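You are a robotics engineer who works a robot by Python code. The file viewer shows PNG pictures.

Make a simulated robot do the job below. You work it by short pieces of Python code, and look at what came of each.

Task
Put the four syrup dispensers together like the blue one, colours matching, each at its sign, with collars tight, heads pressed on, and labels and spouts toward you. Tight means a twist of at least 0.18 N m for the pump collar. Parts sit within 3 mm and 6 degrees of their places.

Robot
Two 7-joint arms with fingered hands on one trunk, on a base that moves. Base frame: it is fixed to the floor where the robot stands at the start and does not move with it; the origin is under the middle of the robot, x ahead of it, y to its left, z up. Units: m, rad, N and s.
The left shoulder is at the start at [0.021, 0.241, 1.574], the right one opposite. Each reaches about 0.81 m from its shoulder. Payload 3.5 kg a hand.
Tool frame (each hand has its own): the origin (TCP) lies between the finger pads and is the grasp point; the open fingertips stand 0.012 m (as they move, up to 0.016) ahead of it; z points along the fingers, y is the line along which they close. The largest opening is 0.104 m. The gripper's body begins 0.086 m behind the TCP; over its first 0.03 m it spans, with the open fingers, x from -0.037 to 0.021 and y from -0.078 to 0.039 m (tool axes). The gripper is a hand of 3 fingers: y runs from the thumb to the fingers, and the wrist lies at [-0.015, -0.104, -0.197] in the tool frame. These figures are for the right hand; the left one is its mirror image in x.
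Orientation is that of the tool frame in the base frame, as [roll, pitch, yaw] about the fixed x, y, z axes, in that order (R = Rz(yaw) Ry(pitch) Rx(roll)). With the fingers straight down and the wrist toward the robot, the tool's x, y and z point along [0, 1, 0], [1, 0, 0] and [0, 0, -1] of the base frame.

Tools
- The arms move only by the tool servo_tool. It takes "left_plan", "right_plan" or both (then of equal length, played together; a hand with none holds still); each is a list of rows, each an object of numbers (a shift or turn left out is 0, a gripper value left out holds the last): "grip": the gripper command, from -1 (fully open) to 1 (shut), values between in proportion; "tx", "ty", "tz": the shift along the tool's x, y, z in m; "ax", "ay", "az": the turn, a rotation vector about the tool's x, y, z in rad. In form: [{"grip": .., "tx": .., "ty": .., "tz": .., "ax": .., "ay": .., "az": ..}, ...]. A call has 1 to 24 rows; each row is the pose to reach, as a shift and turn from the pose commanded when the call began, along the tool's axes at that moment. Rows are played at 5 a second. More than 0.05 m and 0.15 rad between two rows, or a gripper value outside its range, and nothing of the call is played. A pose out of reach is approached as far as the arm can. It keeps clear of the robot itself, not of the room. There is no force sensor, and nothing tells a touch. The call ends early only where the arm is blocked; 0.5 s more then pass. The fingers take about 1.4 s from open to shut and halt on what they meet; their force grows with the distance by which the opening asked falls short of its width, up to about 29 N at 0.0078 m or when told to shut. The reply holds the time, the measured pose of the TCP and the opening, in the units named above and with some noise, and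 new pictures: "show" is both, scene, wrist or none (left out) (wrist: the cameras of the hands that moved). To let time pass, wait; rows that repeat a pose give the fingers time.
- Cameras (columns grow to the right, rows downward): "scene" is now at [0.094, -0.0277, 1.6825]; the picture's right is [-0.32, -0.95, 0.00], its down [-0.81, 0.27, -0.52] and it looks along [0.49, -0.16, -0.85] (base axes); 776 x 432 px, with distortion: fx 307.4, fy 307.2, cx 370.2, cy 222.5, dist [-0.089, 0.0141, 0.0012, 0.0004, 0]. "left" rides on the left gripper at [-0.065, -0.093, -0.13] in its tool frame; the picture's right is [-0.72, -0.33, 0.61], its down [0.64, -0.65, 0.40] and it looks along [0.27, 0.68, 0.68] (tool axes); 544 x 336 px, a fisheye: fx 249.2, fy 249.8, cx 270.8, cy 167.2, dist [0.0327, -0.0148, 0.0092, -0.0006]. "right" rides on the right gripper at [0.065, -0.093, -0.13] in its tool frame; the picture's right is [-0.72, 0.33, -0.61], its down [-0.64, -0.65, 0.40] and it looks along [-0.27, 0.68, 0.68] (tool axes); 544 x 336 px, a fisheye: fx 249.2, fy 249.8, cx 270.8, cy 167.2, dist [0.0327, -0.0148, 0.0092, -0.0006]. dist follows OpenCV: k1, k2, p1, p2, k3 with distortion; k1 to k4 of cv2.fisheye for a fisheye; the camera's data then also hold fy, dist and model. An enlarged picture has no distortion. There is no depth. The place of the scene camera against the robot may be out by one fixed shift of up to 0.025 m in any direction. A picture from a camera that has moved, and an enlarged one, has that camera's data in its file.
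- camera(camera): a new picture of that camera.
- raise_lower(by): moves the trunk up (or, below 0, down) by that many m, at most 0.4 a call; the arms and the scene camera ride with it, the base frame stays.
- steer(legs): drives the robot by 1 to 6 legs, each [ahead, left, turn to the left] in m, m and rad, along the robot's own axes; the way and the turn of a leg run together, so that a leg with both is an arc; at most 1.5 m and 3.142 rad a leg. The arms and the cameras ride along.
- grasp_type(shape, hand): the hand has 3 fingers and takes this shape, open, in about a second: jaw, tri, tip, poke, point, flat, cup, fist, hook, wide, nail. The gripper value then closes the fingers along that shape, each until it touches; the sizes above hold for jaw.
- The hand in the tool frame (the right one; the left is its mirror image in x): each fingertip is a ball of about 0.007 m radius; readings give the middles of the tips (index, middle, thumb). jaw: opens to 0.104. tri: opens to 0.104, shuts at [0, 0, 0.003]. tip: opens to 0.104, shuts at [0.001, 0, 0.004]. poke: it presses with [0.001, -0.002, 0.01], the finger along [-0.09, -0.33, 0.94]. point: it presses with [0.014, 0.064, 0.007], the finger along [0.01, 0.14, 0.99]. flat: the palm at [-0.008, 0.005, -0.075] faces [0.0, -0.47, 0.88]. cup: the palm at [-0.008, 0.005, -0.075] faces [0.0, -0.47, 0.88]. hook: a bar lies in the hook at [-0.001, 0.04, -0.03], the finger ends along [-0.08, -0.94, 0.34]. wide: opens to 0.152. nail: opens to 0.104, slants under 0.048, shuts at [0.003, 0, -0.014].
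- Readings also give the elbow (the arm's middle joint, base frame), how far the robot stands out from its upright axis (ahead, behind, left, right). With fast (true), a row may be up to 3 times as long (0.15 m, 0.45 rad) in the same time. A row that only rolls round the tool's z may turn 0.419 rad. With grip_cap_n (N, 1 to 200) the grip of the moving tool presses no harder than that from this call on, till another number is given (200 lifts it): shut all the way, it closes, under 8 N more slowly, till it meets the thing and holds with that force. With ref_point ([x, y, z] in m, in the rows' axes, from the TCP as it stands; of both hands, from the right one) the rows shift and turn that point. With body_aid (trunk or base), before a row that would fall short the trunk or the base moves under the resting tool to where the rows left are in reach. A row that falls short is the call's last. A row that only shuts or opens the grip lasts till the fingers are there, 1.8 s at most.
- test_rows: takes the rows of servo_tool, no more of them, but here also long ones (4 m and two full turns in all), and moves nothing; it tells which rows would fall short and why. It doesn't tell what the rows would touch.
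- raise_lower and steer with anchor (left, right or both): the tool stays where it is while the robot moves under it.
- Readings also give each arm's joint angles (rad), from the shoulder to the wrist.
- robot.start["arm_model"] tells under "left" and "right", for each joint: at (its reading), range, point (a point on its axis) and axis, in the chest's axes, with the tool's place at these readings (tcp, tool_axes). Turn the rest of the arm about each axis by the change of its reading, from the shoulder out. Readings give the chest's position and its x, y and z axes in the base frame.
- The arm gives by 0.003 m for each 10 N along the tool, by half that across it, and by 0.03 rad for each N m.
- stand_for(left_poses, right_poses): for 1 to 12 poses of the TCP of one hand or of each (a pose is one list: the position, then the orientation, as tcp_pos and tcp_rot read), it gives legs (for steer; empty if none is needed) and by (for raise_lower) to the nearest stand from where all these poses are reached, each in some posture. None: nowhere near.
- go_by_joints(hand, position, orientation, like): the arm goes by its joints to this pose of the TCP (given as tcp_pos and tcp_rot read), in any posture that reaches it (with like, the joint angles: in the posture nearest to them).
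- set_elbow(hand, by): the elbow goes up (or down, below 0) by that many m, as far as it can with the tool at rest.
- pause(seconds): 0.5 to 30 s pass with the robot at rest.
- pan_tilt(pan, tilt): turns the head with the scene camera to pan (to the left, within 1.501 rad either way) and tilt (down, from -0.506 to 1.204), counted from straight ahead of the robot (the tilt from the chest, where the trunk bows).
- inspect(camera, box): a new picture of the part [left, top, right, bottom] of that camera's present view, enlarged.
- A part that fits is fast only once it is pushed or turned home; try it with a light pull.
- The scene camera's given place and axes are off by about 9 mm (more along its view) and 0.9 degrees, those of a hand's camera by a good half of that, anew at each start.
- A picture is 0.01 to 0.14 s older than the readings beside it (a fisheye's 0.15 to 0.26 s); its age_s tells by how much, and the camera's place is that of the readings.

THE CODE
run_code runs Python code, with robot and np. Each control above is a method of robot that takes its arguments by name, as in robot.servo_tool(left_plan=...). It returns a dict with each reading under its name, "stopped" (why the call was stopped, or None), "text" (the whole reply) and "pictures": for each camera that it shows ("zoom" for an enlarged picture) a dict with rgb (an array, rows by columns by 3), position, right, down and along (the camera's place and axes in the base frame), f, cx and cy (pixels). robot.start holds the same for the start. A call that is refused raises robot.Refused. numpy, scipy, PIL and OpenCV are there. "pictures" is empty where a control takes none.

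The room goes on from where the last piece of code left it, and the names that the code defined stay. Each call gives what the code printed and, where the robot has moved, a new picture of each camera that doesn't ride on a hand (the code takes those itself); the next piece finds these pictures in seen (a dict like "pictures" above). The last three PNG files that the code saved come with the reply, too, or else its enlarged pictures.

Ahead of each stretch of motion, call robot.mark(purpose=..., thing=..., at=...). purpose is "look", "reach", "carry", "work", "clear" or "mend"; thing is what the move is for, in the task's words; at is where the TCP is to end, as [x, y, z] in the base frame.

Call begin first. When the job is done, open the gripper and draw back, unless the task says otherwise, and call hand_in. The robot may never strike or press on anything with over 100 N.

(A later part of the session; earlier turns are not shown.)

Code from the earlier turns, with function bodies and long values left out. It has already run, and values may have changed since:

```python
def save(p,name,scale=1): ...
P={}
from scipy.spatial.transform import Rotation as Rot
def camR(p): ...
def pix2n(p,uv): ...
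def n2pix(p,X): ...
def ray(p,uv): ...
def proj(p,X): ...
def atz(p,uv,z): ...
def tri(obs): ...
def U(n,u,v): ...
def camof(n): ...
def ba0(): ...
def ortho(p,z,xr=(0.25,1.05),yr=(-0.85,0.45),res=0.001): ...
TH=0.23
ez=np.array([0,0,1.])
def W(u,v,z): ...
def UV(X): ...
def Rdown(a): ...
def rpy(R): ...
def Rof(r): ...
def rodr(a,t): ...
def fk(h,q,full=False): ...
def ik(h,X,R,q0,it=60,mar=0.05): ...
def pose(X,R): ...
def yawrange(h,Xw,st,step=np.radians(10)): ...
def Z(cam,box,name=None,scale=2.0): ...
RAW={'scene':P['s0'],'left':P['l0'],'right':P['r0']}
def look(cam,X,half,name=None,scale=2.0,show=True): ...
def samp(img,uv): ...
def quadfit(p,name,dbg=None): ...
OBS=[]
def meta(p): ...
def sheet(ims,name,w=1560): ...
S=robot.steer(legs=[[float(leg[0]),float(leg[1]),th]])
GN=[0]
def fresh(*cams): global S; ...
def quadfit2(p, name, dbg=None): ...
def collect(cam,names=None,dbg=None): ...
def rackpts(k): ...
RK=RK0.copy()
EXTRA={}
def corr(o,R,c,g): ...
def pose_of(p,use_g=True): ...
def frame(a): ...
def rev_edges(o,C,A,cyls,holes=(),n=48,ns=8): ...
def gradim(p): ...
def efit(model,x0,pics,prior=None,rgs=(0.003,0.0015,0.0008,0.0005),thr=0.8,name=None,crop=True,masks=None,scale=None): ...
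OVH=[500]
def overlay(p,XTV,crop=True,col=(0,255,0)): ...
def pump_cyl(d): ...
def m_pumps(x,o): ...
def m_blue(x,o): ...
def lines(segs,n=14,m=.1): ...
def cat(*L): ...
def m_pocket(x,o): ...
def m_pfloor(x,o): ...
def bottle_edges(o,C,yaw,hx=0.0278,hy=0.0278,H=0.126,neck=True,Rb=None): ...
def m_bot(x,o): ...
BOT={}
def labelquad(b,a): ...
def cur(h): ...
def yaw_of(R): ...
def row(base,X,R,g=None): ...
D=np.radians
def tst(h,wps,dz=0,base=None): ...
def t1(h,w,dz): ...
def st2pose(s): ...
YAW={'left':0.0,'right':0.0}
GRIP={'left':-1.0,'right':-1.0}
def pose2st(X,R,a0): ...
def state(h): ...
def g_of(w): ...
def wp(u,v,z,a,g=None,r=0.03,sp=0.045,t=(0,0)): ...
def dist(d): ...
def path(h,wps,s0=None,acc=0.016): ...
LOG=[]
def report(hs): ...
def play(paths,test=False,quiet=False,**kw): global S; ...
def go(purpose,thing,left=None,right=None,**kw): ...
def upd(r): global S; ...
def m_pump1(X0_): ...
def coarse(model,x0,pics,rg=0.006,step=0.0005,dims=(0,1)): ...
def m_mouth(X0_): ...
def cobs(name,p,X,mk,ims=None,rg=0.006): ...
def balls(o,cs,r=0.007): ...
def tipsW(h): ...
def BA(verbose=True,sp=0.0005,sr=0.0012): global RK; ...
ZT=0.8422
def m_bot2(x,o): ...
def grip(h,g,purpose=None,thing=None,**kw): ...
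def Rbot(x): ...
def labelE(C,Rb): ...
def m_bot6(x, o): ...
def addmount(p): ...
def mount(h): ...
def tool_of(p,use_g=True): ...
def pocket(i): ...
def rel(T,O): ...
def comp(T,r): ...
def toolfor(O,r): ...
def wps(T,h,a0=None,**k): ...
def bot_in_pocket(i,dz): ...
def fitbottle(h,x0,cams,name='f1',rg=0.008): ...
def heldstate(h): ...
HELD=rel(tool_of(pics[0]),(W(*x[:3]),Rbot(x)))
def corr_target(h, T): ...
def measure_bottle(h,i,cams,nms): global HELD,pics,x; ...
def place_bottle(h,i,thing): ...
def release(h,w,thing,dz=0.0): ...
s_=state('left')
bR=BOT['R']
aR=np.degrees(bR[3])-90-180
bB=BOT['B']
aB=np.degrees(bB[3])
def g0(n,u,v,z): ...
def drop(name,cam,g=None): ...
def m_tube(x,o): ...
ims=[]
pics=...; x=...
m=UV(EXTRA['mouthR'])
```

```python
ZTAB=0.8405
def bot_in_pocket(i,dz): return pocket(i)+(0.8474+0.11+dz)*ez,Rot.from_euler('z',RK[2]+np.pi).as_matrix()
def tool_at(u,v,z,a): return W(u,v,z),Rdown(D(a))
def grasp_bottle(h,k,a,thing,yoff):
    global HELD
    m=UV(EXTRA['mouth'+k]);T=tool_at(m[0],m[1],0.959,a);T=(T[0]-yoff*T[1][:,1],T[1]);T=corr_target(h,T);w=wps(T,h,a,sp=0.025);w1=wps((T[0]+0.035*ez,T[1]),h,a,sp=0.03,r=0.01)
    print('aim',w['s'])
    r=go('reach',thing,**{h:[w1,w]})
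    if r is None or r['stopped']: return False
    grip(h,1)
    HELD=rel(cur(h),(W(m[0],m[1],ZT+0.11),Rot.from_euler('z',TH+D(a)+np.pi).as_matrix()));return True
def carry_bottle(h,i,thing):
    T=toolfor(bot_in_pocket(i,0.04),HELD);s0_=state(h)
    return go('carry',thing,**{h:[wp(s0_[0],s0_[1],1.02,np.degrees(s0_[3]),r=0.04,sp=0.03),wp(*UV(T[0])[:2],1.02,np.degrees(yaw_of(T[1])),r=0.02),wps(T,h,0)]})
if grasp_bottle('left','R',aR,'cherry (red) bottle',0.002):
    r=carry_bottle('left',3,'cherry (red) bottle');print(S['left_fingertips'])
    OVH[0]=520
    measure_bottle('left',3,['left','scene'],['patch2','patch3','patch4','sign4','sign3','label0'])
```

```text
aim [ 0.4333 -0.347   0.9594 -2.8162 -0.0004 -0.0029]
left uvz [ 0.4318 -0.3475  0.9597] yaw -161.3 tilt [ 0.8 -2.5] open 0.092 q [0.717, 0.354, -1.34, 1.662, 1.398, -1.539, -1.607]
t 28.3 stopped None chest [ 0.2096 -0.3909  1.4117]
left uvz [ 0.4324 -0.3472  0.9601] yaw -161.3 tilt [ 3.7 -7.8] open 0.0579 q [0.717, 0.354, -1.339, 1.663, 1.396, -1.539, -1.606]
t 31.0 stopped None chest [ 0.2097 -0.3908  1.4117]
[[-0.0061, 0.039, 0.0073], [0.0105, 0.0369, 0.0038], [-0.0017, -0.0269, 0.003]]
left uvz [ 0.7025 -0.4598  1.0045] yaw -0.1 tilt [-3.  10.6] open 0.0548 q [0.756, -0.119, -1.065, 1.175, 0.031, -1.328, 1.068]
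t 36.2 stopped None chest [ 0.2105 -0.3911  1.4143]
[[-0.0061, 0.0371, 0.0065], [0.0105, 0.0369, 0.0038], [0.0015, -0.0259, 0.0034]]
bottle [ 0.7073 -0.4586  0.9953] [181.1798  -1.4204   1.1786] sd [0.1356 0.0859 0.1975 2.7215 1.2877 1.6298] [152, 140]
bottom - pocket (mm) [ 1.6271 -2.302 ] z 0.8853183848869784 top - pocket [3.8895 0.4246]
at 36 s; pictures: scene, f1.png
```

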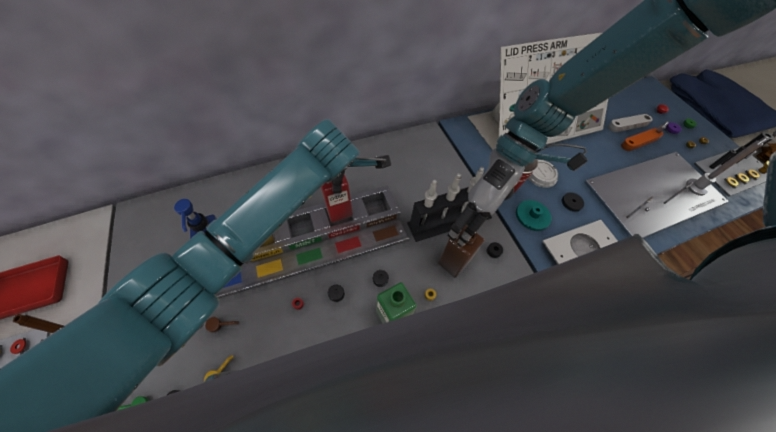

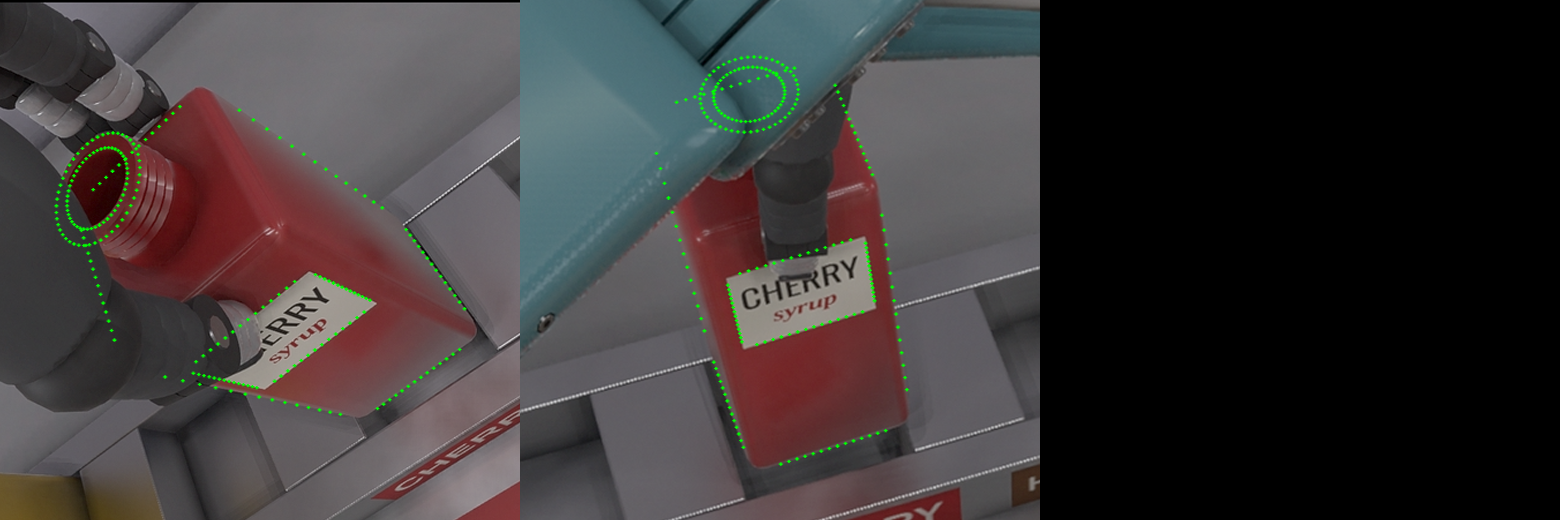

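```python
def align_and_place(h,i,thing,cams,nms):
    T=corr_target(h,toolfor(bot_in_pocket(i,0.032),HELD));print('aim',pose2st(*T,0))
    go('carry',thing,**{h:[wps(T,h,sp=0.01)]})
    measure_bottle(h,i,cams,nms)
    bt=UV(W(*x[:3])-0.11*Rbot(x)[:,2]);e=abs(bt[:2]-UV(pocket(i))[:2]).max()
    if e>0.002 or abs(np.degrees(x[3])-180)>3: print('not lowered');return False
    T1=corr_target(h,toolfor(bot_in_pocket(i,0.030),HELD));T2=corr_target(h,toolfor(bot_in_pocket(i,0.0),HELD));print('aim',pose2st(*T2,0))
    go('carry',thing,**{h:[wps(T1,h,sp=0.006,r=0.001),wps(T2,h,sp=0.008)]})
    measure_bottle(h,i,cams,nms);return True
align_and_place('left',3,'cherry (red) bottle',['left','scene'],['patch2','patch3','patch4','sign4'])
```

```text
aim [ 0.6984 -0.4603  0.9985 -0.0226  0.0216 -0.0104]
left uvz [ 0.6977 -0.4615  0.9988] yaw -1.1 tilt [18.9 -6.9] open 0.0548 q [0.78, -0.103, -1.147, 1.175, 0.054, -1.321, 1.115]
t 36.8 stopped None chest [ 0.2104 -0.3911  1.4142]
bottle [ 0.7031 -0.4603  0.9892] [180.2092  -0.2825   0.2421] sd [0.1313 0.0771 0.1656 2.4906 1.1008 1.3533] [165, 150]
bottom - pocket (mm) [-0.6414 -1.964 ] z 0.8792386081729143 top - pocket [-0.1767 -1.4218]
aim [ 0.6978 -0.4601  0.9669 -0.0228  0.0238 -0.0113]
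left uvz [ 0.6956 -0.4589  0.9658] yaw -1.6 tilt [26.8 -8.3] open 0.0548 q [0.843, -0.089, -1.325, 1.079, 0.148, -1.218, 1.239]
t 38.2 stopped None chest [ 0.2105 -0.3911  1.4143]
bottle [ 0.7022 -0.4577  0.9586] [181.9391   0.3987   0.5771] sd [0.1761 0.1008 0.2157 3.5634 1.6242 2.236 ] [129, 132]
bottom - pocket (mm) [-2.1596  1.9193] z 0.8485806732182696 top - pocket [-1.0518  1.1539]
at 38 s; pictures: scene, f1.png
```

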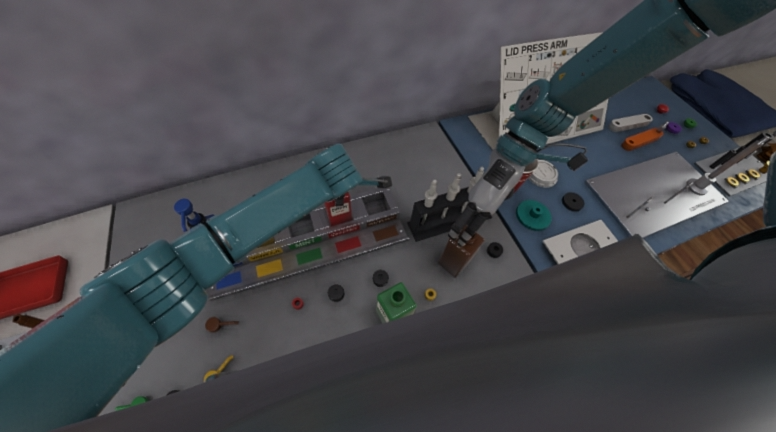

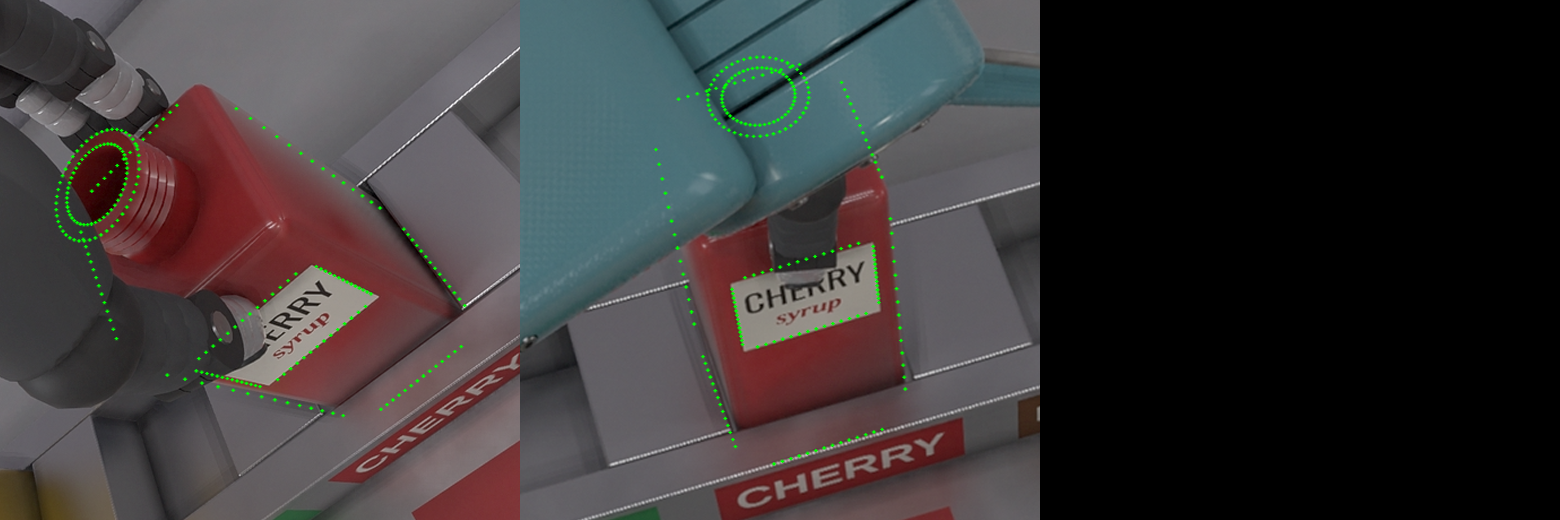

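```python
release('left',0.088,'cherry (red) bottle')
s_=state('left');m=UV(EXTRA['mouthG']);aG=np.degrees(BOT['G'][3])-180
r=go('reach','mint (green) bottle',left=[wp(s_[0],s_[1],1.04,0,r=0.025,sp=0.03,t=(0.01,0)),wp(m[0]+0.045,m[1]+0.008,1.04,aG,r=0.03),wp(m[0],m[1],1.005,aG,sp=0.025)])
fresh('scene','left','right');save(RAW['left'],'a.png',2)
```

```text
left uvz [ 0.6957 -0.4587  0.9656] yaw -1.6 tilt [26.8 -8.3] open 0.0917 q [0.843, -0.089, -1.323, 1.077, 0.148, -1.216, 1.237]
t 39.8 stopped None chest [ 0.2102 -0.3911  1.4143]
NOT MOVED left hand would fall short: row 16 (row 16: the arm would meet the robot's body; short by 0.006 m and 0.0 rad; the last pose is in reach with the trunk moved by 0.05 m; with body_aid the robot looks for a place from which the rows are in reach)
at 40 s; pictures: scene, a.png
```

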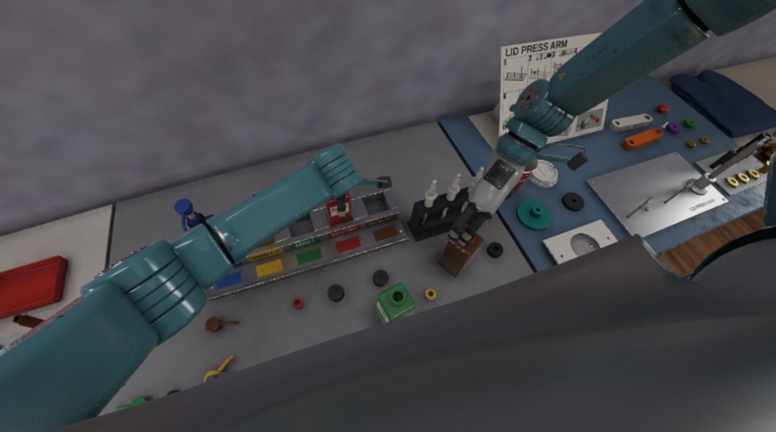

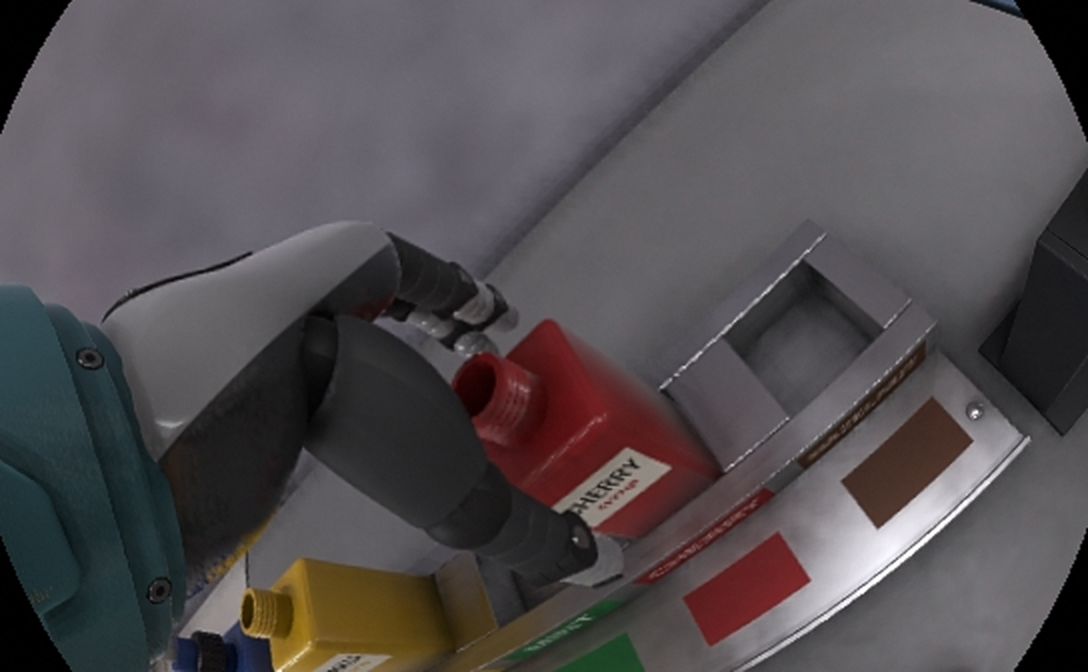

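```python
W1=[wp(s_[0],s_[1],1.04,0,r=0.025,sp=0.03,t=(0.01,0)),wp(m[0]+0.06,m[1]+0.010,1.04,aG,r=0.03),wp(m[0]+0.012,m[1]+0.004,0.99,aG,sp=0.025,r=0.01),wp(m[0],m[1]+0.002,0.959,aG,sp=0.015)]
W2=[wp(m[0]+0.008,m[1]+0.002,0.985,aG,r=0.02),wp(m[0]+0.06,m[1]+0.02,1.02,aG+10),wp(0.70,-0.361,1.02,0)]
print(play({'left':path('left',W1)},test=True));print(play({'left':path('left',W1+W2)},test=True))
```

```text
('every row is in reach', 18)
('every row is in reach', 30)
at 40 s; pictures: scene
```

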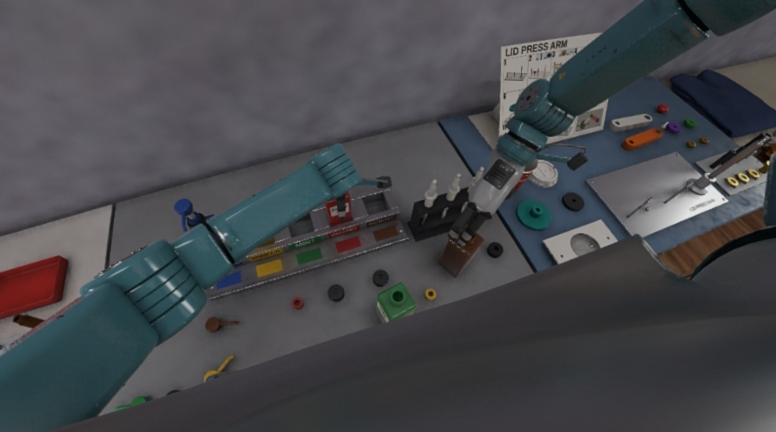

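```python
r=go('reach','mint (green) bottle',left=W1)
if r and not r['stopped']:
    grip('left',1)
    HELD=rel(cur('left'),(W(m[0],m[1],ZT+0.11),Rot.from_euler('z',TH+D(aG)+np.pi).as_matrix()));print(HELD[0])
    HELD[0][1]=0.004
    T=toolfor(bot_in_pocket(2,0.04),HELD);s_=state('left')
    r=go('carry','mint (green) bottle',left=[wp(s_[0]+0.006,s_[1],0.988,aG,r=0.02,sp=0.025),wp(m[0]+0.07,m[1]+0.03,1.02,aG+12,r=0.05),wp(0.67,-0.365,1.02,0,r=0.03),wps(T,'left',0)])
    print(S['left_fingertips'])
    measure_bottle('left',2,['left','scene'],['patch1','patch2','patch3','patch4','sign4','sign3'])
```

```text
left uvz [ 0.4316 -0.4992  0.9577] yaw -80.1 tilt [-3.  -3.6] open 0.0857 q [0.841, 0.206, -1.749, 1.806, 0.515, -0.862, 0.431]
t 43.8 stopped None chest [ 0.2102 -0.3911  1.4146]
left uvz [ 0.4319 -0.4993  0.9581] yaw -80.1 tilt [-3.  -3.6] open 0.0516 q [0.841, 0.206, -1.747, 1.806, 0.515, -0.862, 0.431]
t 45.5 stopped None chest [ 0.2102 -0.3912  1.4145]
[[-0.0052, 0.0321, 0.0047], [0.0108, 0.0332, 0.0042], [0.0009, -0.0329, 0.0027]]
[-0.0029  0.0006  0.0059]
left uvz [ 0.6966 -0.359   1.0042] yaw 0.2 tilt [-1.   0.6] open 0.0441 q [0.869, 0.276, -1.299, 1.52, 0.276, -1.325, 1.237]
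t 48.8 stopped None chest [ 0.2104 -0.3912  1.414 ]
[[-0.0065, 0.0313, 0.0043], [0.0111, 0.0315, 0.0043], [0.0009, -0.0329, 0.0027]]
bottle [ 0.6965 -0.3595  0.9975] [179.7531   0.1365   0.4922] sd [0.163  0.0969 0.2243 2.745  1.2417 1.551 ] [159, 162]
bottom - pocket (mm) [-7.7869  1.5105] z 0.8875011052842277 top - pocket [-6.8419  1.2485]
at 49 s; pictures: scene, f1.png
```

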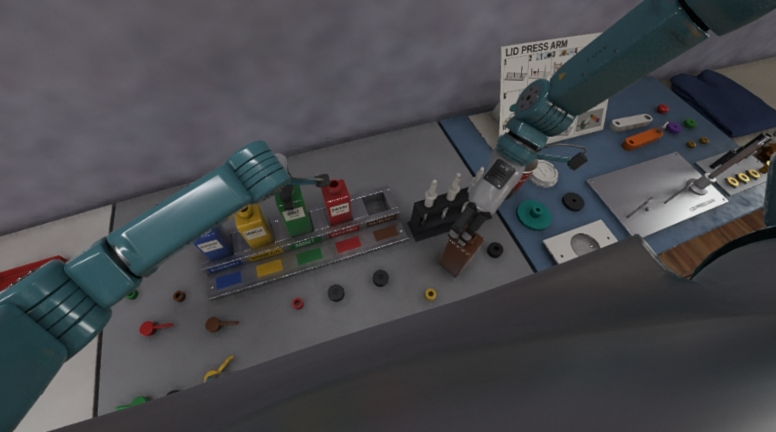

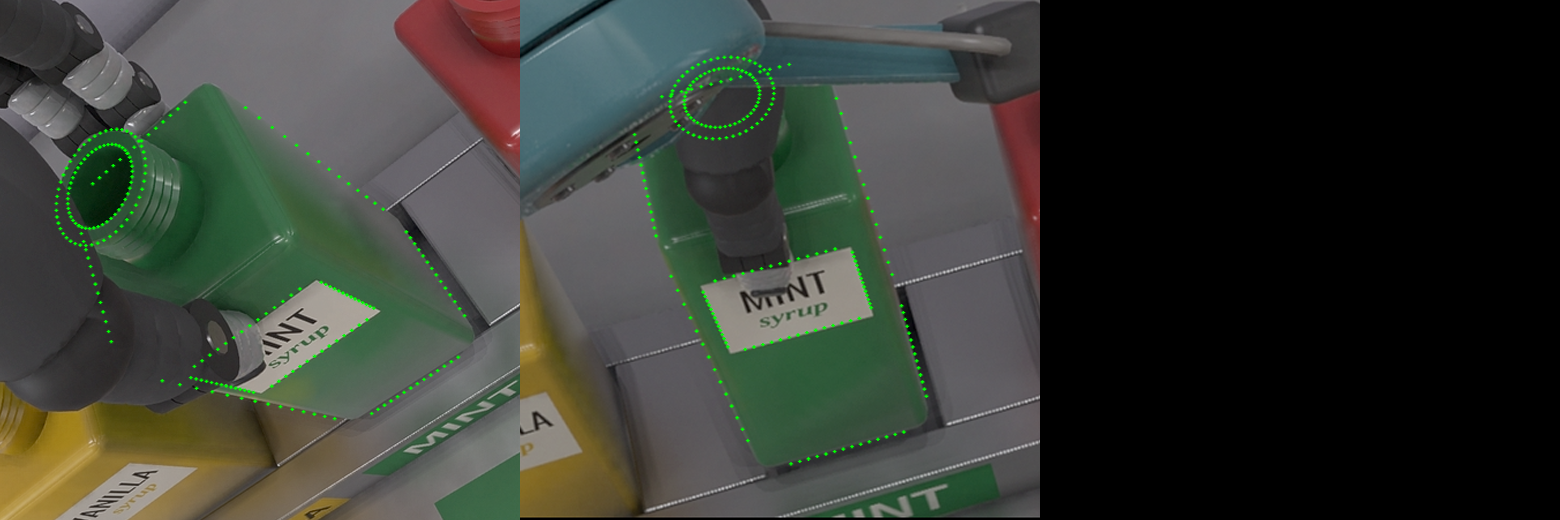

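```python
align_and_place('left',2,'mint (green) bottle',['left','scene'],['patch1','patch2','patch3','patch4','sign4'])
```

```text
aim [ 0.7034 -0.3602  0.9961  0.0072 -0.0033 -0.008 ]
left uvz [ 0.7047 -0.3594  0.9965] yaw 0.1 tilt [  7.  -10.6] open 0.0441 q [0.866, 0.255, -1.306, 1.468, 0.255, -1.292, 1.236]
t 49.6 stopped None chest [ 0.2107 -0.3911  1.414 ]
bottle [ 0.7024 -0.3613  0.9905] [179.3848   0.7503  -0.8088] sd [0.1559 0.092  0.2044 2.6375 1.0669 1.5091] [171, 164]
bottom - pocket (mm) [0.505  0.9332] z 0.8805059083631845 top - pocket [-1.0476 -0.5072]
aim [ 0.7058 -0.3589  0.9634  0.0114 -0.0061  0.0035]
left uvz [ 0.7064 -0.3617  0.9801] yaw 0.7 tilt [-19.9 -11.8] open 0.0454 q [0.84, 0.234, -1.293, 1.398, 0.236, -1.223, 1.241]
t 50.9 stopped None chest [ 0.2066 -0.3907  1.4132]
bottle [ 0.7074 -0.3599  0.975 ] [179.2151  -1.0441   0.8082] sd [0.2323 0.1143 0.2864 4.1039 1.5519 2.0227] [114, 135]
bottom - pocket (mm) [ 2.5075 -1.0574] z 0.8650293504216684 top - pocket [4.059 0.947]
at 51 s; pictures: scene, f1.png
```

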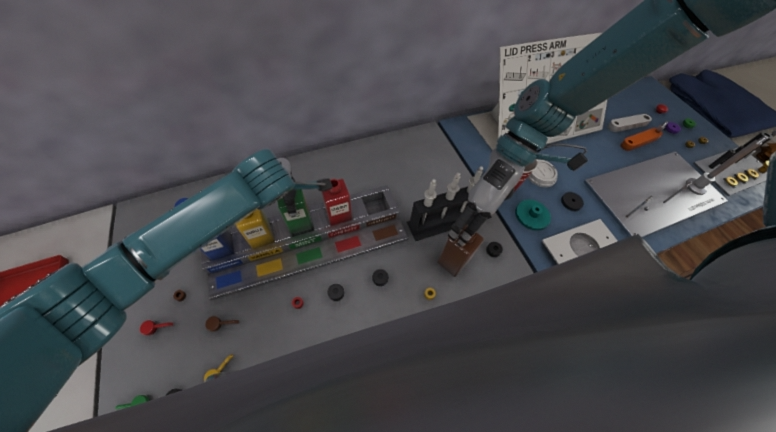

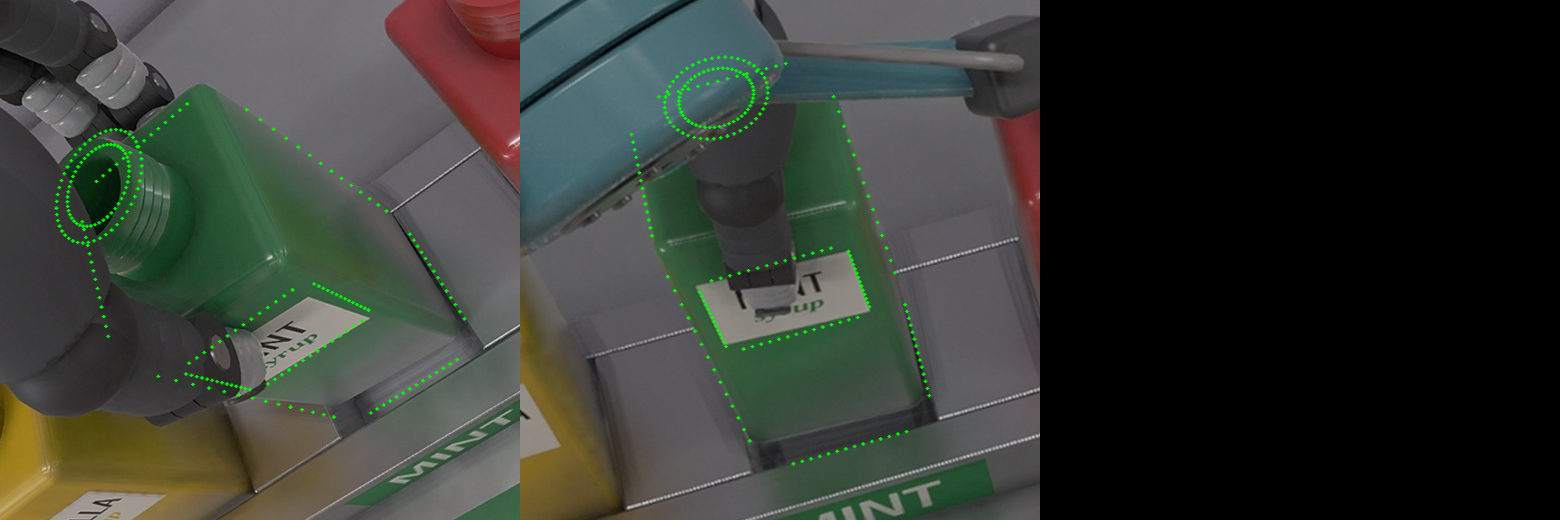

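```python
print(S['left_fingertips']);print(LOG[-1]['text'])
save(pics[0],'a.png',1.6);save(pics[1],'b.png',1.5)
best=None
x0=np.array([0.705,-0.360,0.986,np.pi,0,-0.10])
x=coarse(m_bot6,x0,pics,0.006,0.001,(0,1,2))
x=efit(m_bot6,x,pics,prior=[.005,.005,.006,.1,.1,.2],rgs=(0.006,0.004,0.003,0.002,0.001,0.0005),name='f1');print(x[:3],np.degrees(x[3:]),UV(W(*x[:3])-0.11*Rbot(x)[:,2]))
```

```text
[[-0.0054, 0.0269, 0.0027], [0.0112, 0.0293, 0.0026], [0.0032, -0.0374, 0.0017]]
clock: 50.9
left_tcp_pos: [0.7703, -0.1911, 0.9801]
left_tcp_rot: [3.13, 0.02, 1.813]
left_opening: 0.0454
left_shape: jaw
left_fingertips: [[-0.0054, 0.0269, 0.0027], [0.0112, 0.0293, 0.0026], [0.0032, -0.0374, 0.0017]]
left_joint angles: [0.84, 0.234, -1.293, 1.398, 0.236, -1.223, 1.241]
left_elbow: [0.47, -0.0025, 1.2144]
right_tcp_pos: [0.6436, -0.5534, 1.03]
right_tcp_rot: [-3.136, 0.001, -2.48]
right_opening: 0.0865
right_shape: jaw
right_fingertips: [[0.0067, 0.0523, 0.0042], [-0.0107, 0.0522, 0.0039], [0.0003, -0.0521, 0.003]]
right_joint angles: [-1.145, 2.414, 0.169, 1.801, -0.117, 0.658, 0.737]
right_elbow: [0.6267, -0.7052, 1.4777]
left joints allow a turn about the tool's z of: [0.873, -1.222]
trunk travel left (down, up): [-0.508, 0.246]
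robot x, y, heading: [0.2875, -0.3351, 0.219]
stands out: [0.569, 0.24, 0.354, 0.51]
chest position: [0.2902, -0.3333, 1.4132]
chest axes: [[0.9754, 0.2197, -0.0179], [-0.2197, 0.9756, -0.0001], [0.0174, 0.0041, 0.9998]]
head pan, tilt: [-0.321, 1.025]
[ 0.7012 -0.3611  0.9842] [177.6257  -0.2274  -4.947 ] [ 0.7107 -0.3615  0.8746]
at 51 s; pictures: a.png, b.png, f1.png
```

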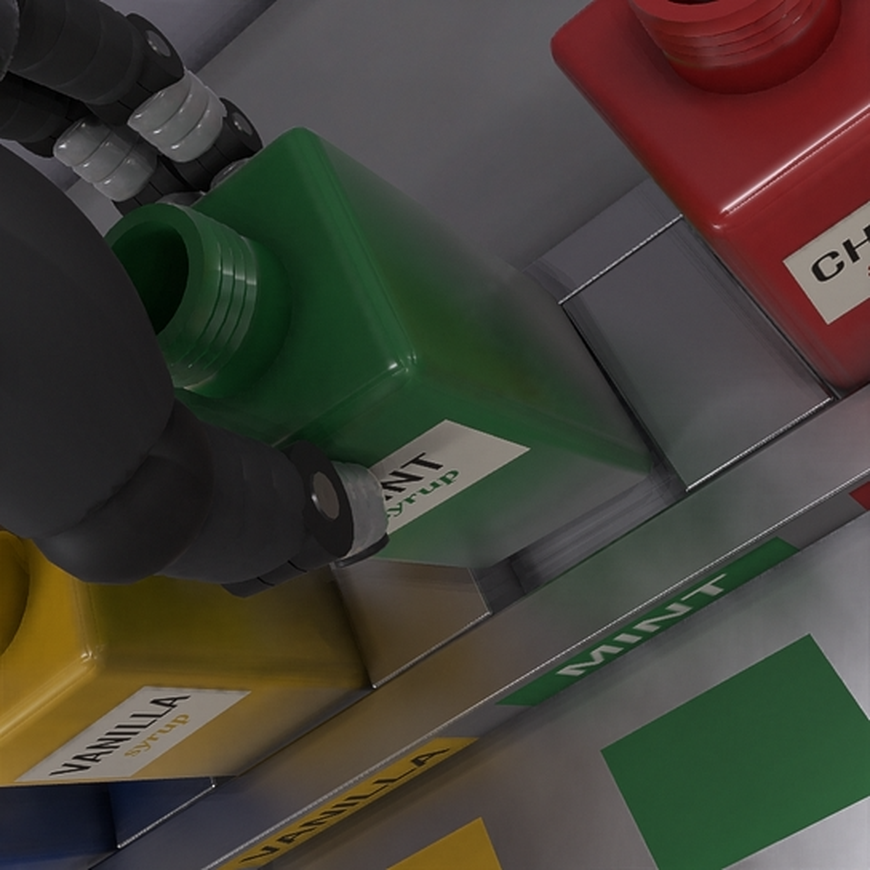

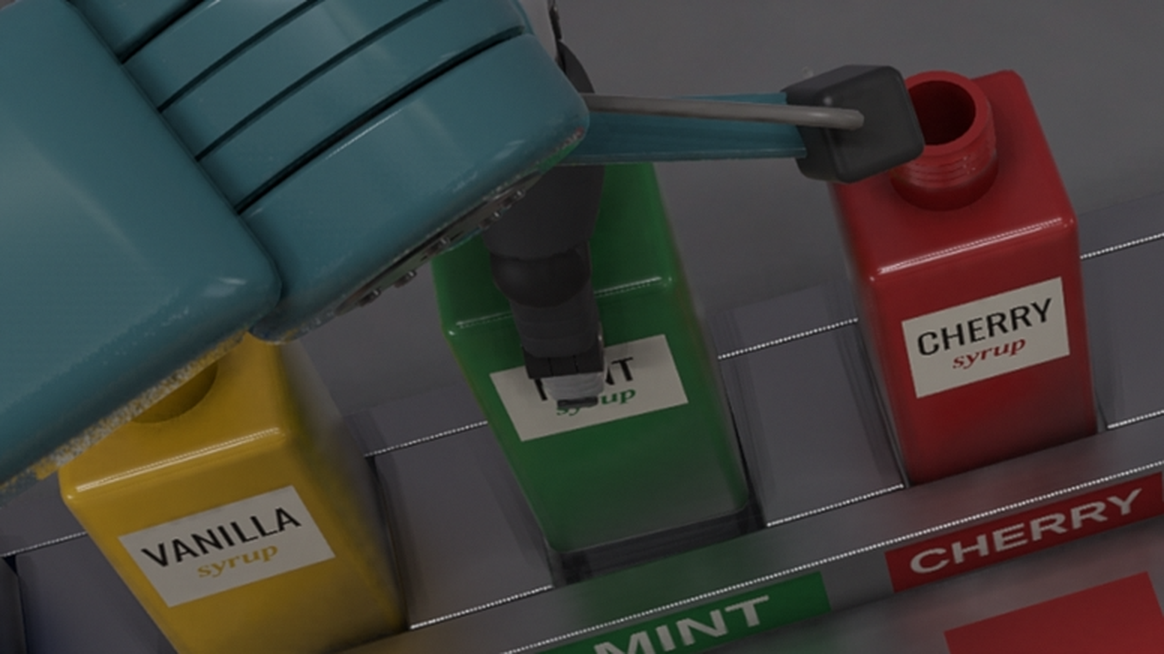

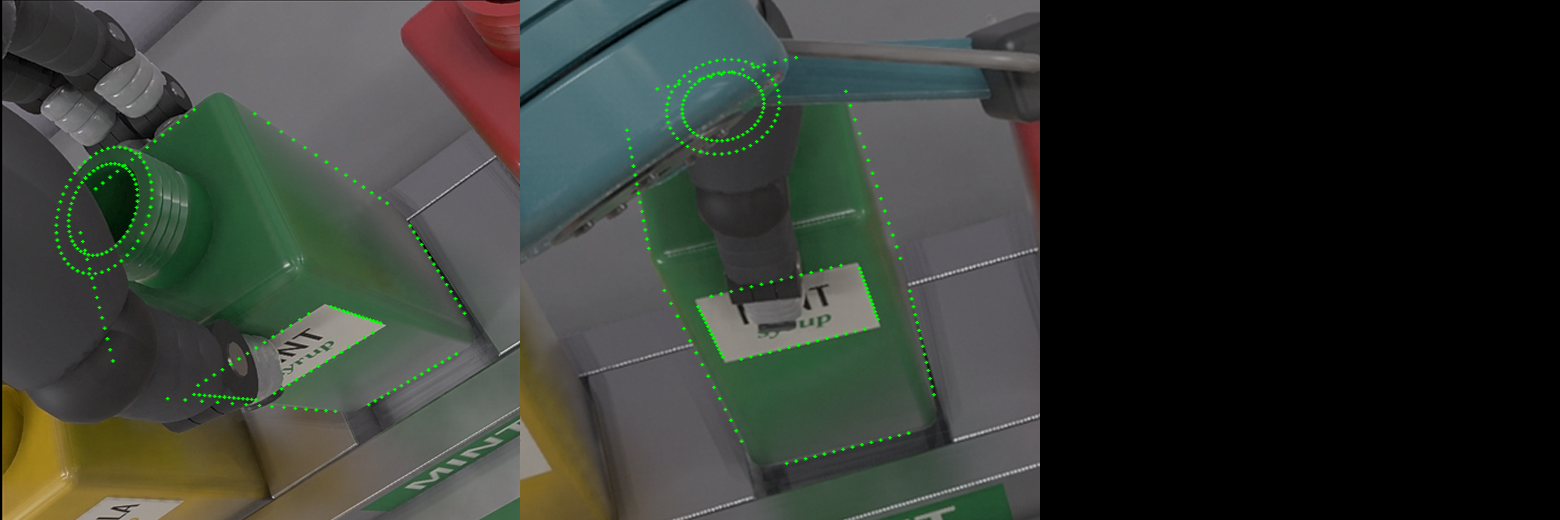

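```python
AIM={}
def play(paths,test=False,quiet=False,base=None,**kw):
    global S
    n=max(len(p) for p in paths.values());paths={h:np.vstack([p]+[p[-1:]]*(n-len(p))) for h,p in paths.items()}
    base={h:(base or {}).get(h) or cur(h) for h in paths}
    if test:
        idx=np.unique(np.round(np.linspace(0,n-1,min(n,24))).astype(int))
        t=robot.test_rows(**{h+'_plan':[row(base[h],*st2pose(s),s[6]) for s in p[idx]] for h,p in paths.items()})['text']
        t='\n'.join(l for l in t.split('\n') if 'fingertips' not in l)
        return t,n
    nc=int(np.ceil(n/24));
    for ch in np.array_split(np.arange(n),nc):
        plans={h+'_plan':[row(base[h],*st2pose(s),s[6]) for s in p[ch]] for h,p in paths.items()}
        r=robot.servo_tool(**plans,**kw);upd(r)
        for h,p in paths.items(): base[h]=st2pose(p[ch[-1]]);GRIP[h]=p[ch[-1]][6];YAW[h]=p[ch[-1]][3];AIM[h]=p[ch[-1]][:6].copy()
        if r['stopped']: print(r['text']);break
    if not quiet:
        report(paths)
        for h in paths: print('  reached-aim',np.round((state(h)-AIM[h])*1000,1))
    return r
def go(purpose,thing,left=None,right=None,fromaim=False,**kw):
    W_={h:w for h,w in(('left',left),('right',right)) if w}
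    ps={h:path(h,w,AIM[h] if fromaim else None) for h,w in W_.items()};base={h:st2pose(AIM[h]) for h in ps} if fromaim else None
    t,n=play(ps,test=True,base=base)
    if 'short' in t: print('NOT MOVED',t);return None
    main=kw.pop('main',None) or list(ps)[0]
    robot.mark(purpose=purpose,thing=thing,at=list(map(float,W(*ps[main][-1][:3]))))
    return play(ps,base=base,**kw)
HELD=rel(tool_of(pics[0]),(W(*x[:3]),Rbot(x)))
AIM['left']=np.array([0.7058,-0.3589,0.9634,0.0114,-0.0061,0.0035])
w=wp(0,0,0,0,sp=0.012,r=0.004);w['s']=AIM['left']+[0,0,0.042,0,0,0]
r=go('mend','mint (green) bottle',left=[w],fromaim=True)
def fitbottle(h,x0,cams,name='f1',rg=0.008):
    pics=[look(c,W(x0[0],x0[1],x0[2]-0.035),0.085) for c in cams];pics=[p for p in pics if p is not None]
    best=None
    for dt in([0,0],[0,.04],[0,-.04],[.04,0],[-.04,0]):
        x1=np.array(x0);x1[4:6]+=dt
        x=coarse(m_bot6,x1,pics,rg,0.001,(0,1,2))
        x=efit(m_bot6,x,pics,prior=[.005,.005,.004,.1,.1,.1],rgs=(0.004,0.002,0.001,0.0005))
        if best is None or sum(efit.n)>best[0]: best=(sum(efit.n),x)
    x=efit(m_bot6,best[1],pics,prior=[.005,.005,.004,.1,.1,.1],rgs=(0.001,0.0005),name=name)
    print('bottle',x[:3],np.degrees(x[3:]),'sd',efit.sd*1000,efit.n);return x,pics
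measure_bottle('left',2,['left','scene'],['patch1','patch2','patch3','patch4','sign4']);print(S['left_fingertips'])
```

```text
left uvz [ 0.7074 -0.3587  1.0064] yaw 0.9 tilt [-11.    1.4] open 0.0437 q [0.88, 0.264, -1.292, 1.482, 0.288, -1.302, 1.236]
t 52.1 stopped None chest [ 0.2109 -0.3903  1.4135]
  reached-aim [ 1.6  0.2  1.   3.8 -4.9 -2.1]
bottle [ 0.7047 -0.3585  1.0053] [178.357    0.6635  -3.3213] sd [0.1931 0.0928 0.2916 2.8438 1.2831 1.6701] [131, 160]
bottom - pocket (mm) [7.7624 3.5598] z 0.8954826067433358 top - pocket [1.3898 2.2867]
[[-0.0065, 0.0292, 0.0037], [0.0109, 0.03, 0.0043], [0.0036, -0.0354, 0.0037]]
at 52 s; pictures: scene, f1.png
```

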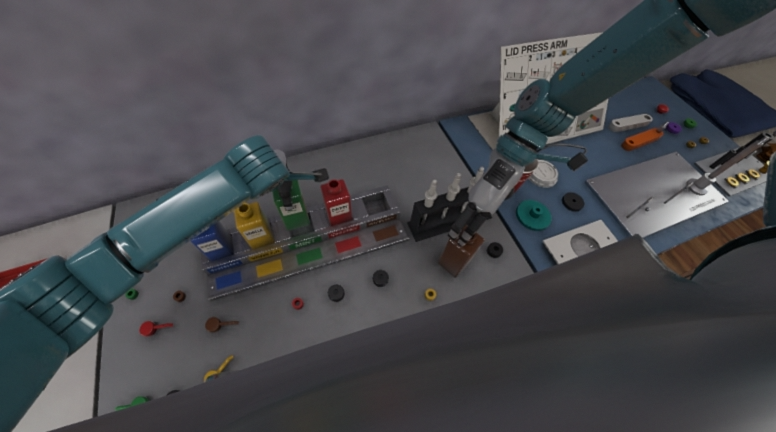

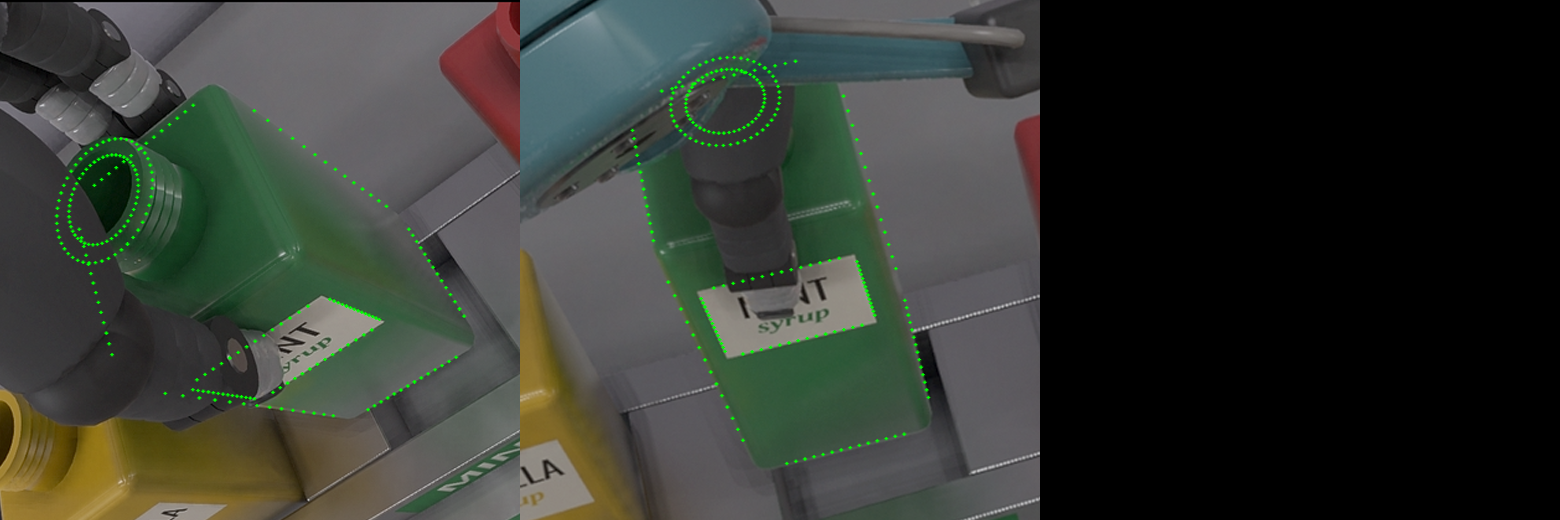

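```python
def bot_step(h,i,dz1,dz2,purpose,thing):
    T1=corr_target(h,toolfor(bot_in_pocket(i,dz1),HELD));T2=corr_target(h,toolfor(bot_in_pocket(i,dz2),HELD))
    return go(purpose,thing,**{h:[wps(T1,h,sp=0.01,r=0.001),wps(T2,h,sp=0.006)]})
NM=['patch1','patch2','patch3','patch4','sign4']
bot_step('left',2,0.047,0.038,'mend','mint (green) bottle')
measure_bottle('left',2,['left','scene'],NM)
```

```text
left uvz [ 0.7056 -0.3604  0.9947] yaw 2.3 tilt [-25.2  52.6] open 0.0437 q [0.874, 0.239, -1.272, 1.424, 0.33, -1.299, 1.225]
t 53.2 stopped None chest [ 0.2108 -0.3904  1.4136]
  reached-aim [-0.3  0.5 -1.7 -3.4 -0.9 -6. ]
bottle [ 0.703  -0.3601  0.9952] [179.6725   0.0554   0.2399] sd [0.1634 0.0922 0.2569 2.8118 1.2638 1.6012] [124, 142]
bottom - pocket (mm) [-0.7874  0.7407] z 0.8852027817725756 top - pocket [-0.3268  0.6343]
at 53 s; pictures: scene, f1.png
```

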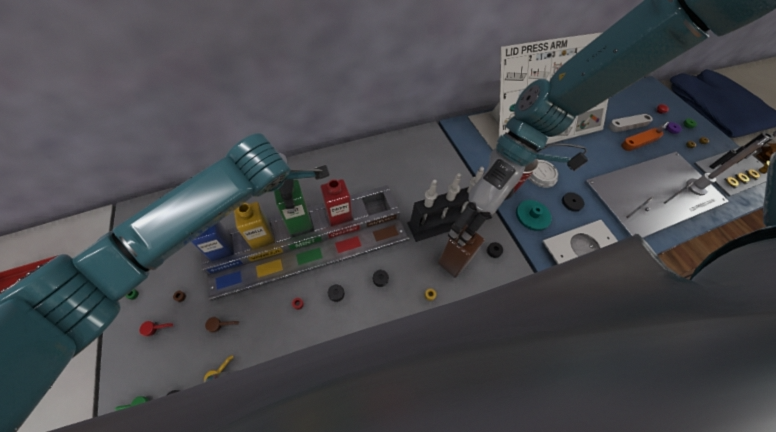

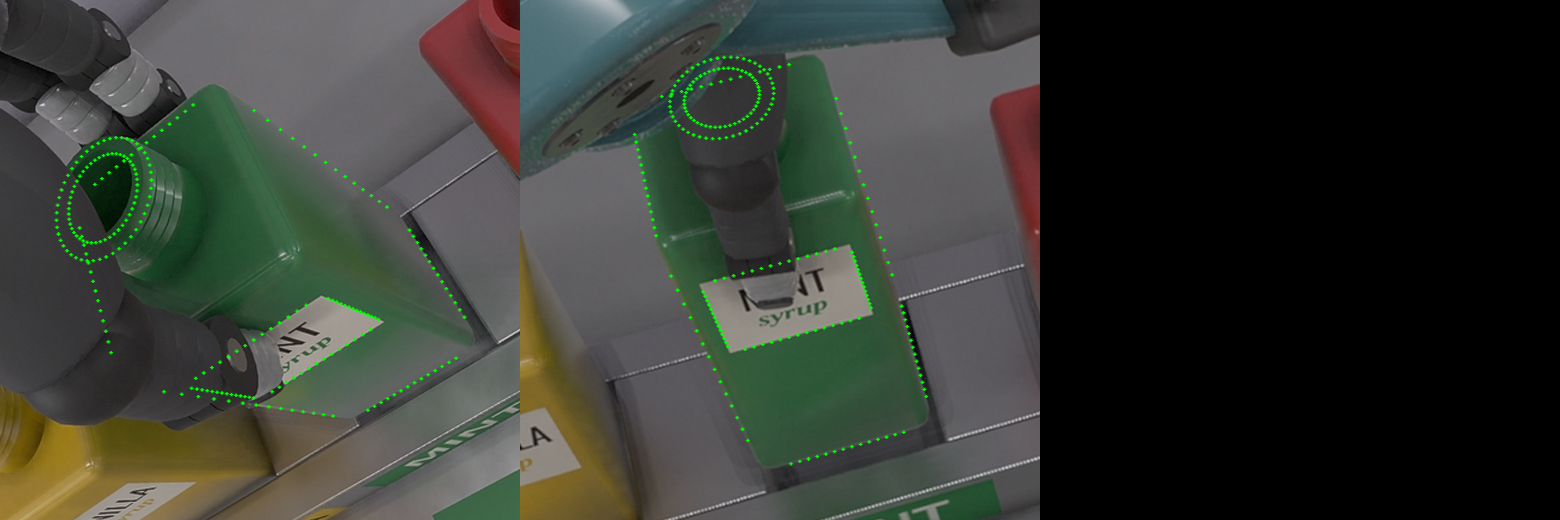

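```python
def nudge(h,steps,purpose,thing,sp=0.006,g=None,**kw):
    ws=[]
    for d in steps:
        w=wp(0,0,0,0,sp=sp,r=0.001,g=g);w['s']=AIM[h]+np.r_[d,np.zeros(6-len(d))];ws.append(w)
    return go(purpose,thing,fromaim=True,**{h:ws},**kw)
z0=state('left')[2]
nudge('left',[[0.0004,-0.0006,-0.002],[0.0004,-0.0006,-0.013]],'carry','mint (green) bottle')
measure_bottle('left',2,['left','scene'],NM)
if x[2]-0.11<0.8745:
    nudge('left',[[0,0,0.8478-(x[2]-0.11)]],'carry','mint (green) bottle',sp=0.008)
    measure_bottle('left',2,['left','scene'],NM)
```

```text
left uvz [ 0.7059 -0.3605  0.982 ] yaw 2.3 tilt [-25.2  52.6] open 0.0436 q [0.857, 0.227, -1.279, 1.382, 0.311, -1.26, 1.227]
t 54.2 stopped None chest [ 0.2108 -0.3904  1.4136]
  reached-aim [-0.5  1.  -1.4 -3.4 -0.9 -6. ]
bottle [ 0.7022 -0.3606  0.9843] [179.1349   0.146   -0.0923] sd [0.147  0.0978 0.2179 2.9184 1.2127 1.577 ] [150, 146]
bottom - pocket (mm) [-0.9105  0.4714] z 0.8743260090359399 top - pocket [-1.0877  0.1912]
left uvz [ 0.7062 -0.3618  0.9561] yaw 2.4 tilt [-21.5  57.7] open 0.0439 q [0.829, 0.195, -1.288, 1.292, 0.283, -1.192, 1.227]
t 55.5 stopped None chest [ 0.2106 -0.3903  1.4137]
  reached-aim [-0.1 -0.3 -0.7 -1.3  2.8 -0.9]
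bottle [ 0.7026 -0.3611  0.9579] [179.0481  -0.0621   0.5036] sd [0.1551 0.0996 0.2314 2.8689 1.305  1.8479] [146, 173]
bottom - pocket (mm) [-1.7718 -0.3853] z 0.8479002867256349 top - pocket [-0.8049 -0.2661]
at 55 s; pictures: scene, f1.png
```

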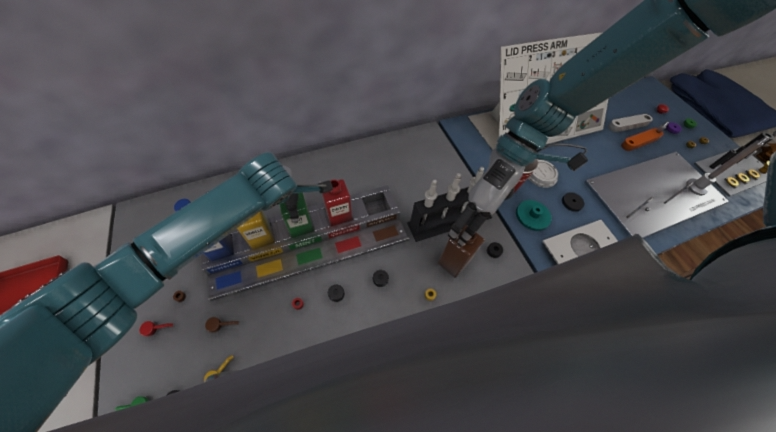

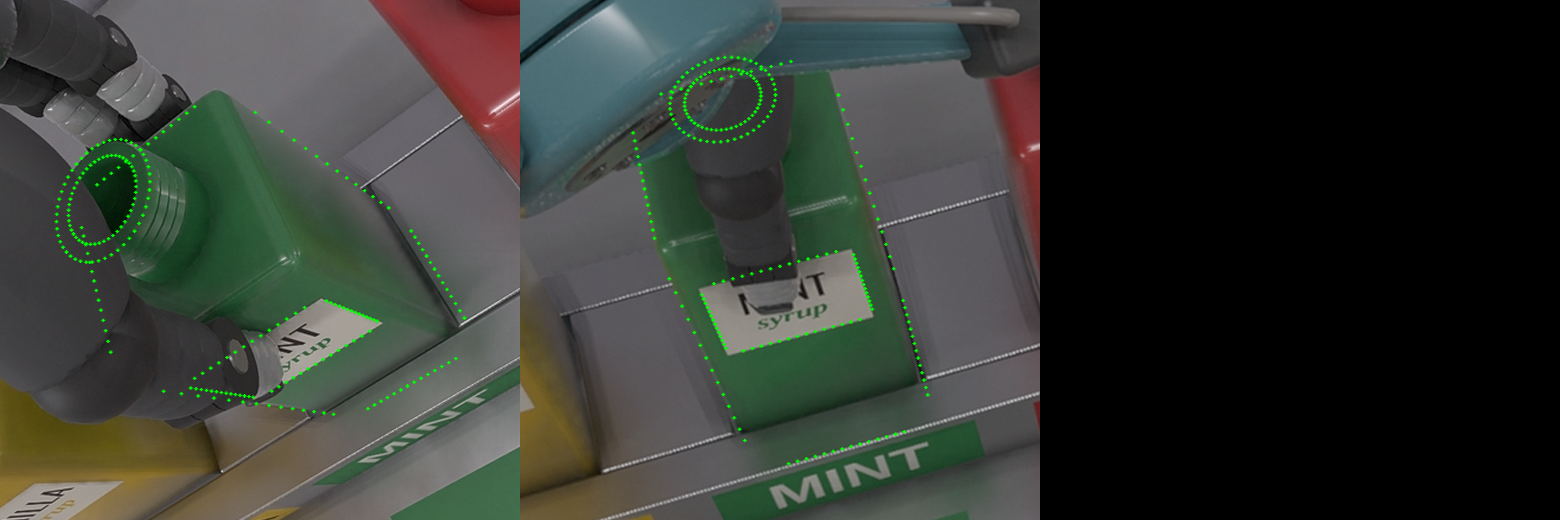

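```python
release('left',0.085,'mint (green) bottle')
s_=state('left');m=UV(EXTRA['mouthB']);print(m,aB)
T=corr_target('right',tool_at(m[0],m[1],0.959,aB))
WL=[wp(s_[0],s_[1],1.05,2,r=0.025,sp=0.03,t=(-0.01,0.02)),wp(0.56,-0.27,1.06,-10,r=0.08),wp(0.41,-0.04,1.02,-25,r=0.05),wp(0.4045,-0.029,0.93,-25,g=g_of(0.062))]
WR=[wps((T[0]+0.035*ez,T[1]),'right',aB,sp=0.012,r=0.01),wps(T,'right',aB,sp=0.012)]
r=go('reach','hazelnut (brown) bottle',left=WL,right=WR,main='right')
if r and not r['stopped']:
    grip('right',1)
    HELD=rel(cur('right'),(W(m[0],m[1],ZT+0.11),Rot.from_euler('z',TH+D(aB)+np.pi).as_matrix()));print(HELD[0])
    T=toolfor(bot_in_pocket(4,0.045),HELD);s_=state('right');e=UV(T[0])
    WC=[wp(s_[0],s_[1],1.015,aB,r=0.03,sp=0.03),wp(0.515,-0.575,1.025,75,r=0.06),wp(0.64,e[1]+0.005,1.025,15,r=0.04),wp(e[0],e[1],1.025,0,r=0.008),wps(T,'right',0,sp=0.008)]
    print(play({'right':path('right',WC)},test=True))
fresh('scene','left','right');save(RAW['left'],'a.png',2);save(RAW['right'],'b.png',2)
```

```text
left uvz [ 0.706  -0.3622  0.9562] yaw 2.3 tilt [-20.4  59.8] open 0.0839 q [0.829, 0.194, -1.288, 1.292, 0.286, -1.194, 1.225]
t 56.9 stopped None chest [ 0.2105 -0.3905  1.4137]
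[ 0.5012 -0.6838  0.9903] 114.92239891437073
NOT MOVED right hand would fall short: row 2, 3, 4, 5, 6, 7, 8, 9, 10, 11, 12, 13, 14, 15, 16, 17 (row 2: joint 1, 2 at its end (1 is at the shoulder); short by 0.012 m and 0.0 rad; another posture of the arm reaches the last pose; with body_aid the robot looks for a place from which the rows are in reach)
at 57 s; pictures: scene, a.png, b.png
```

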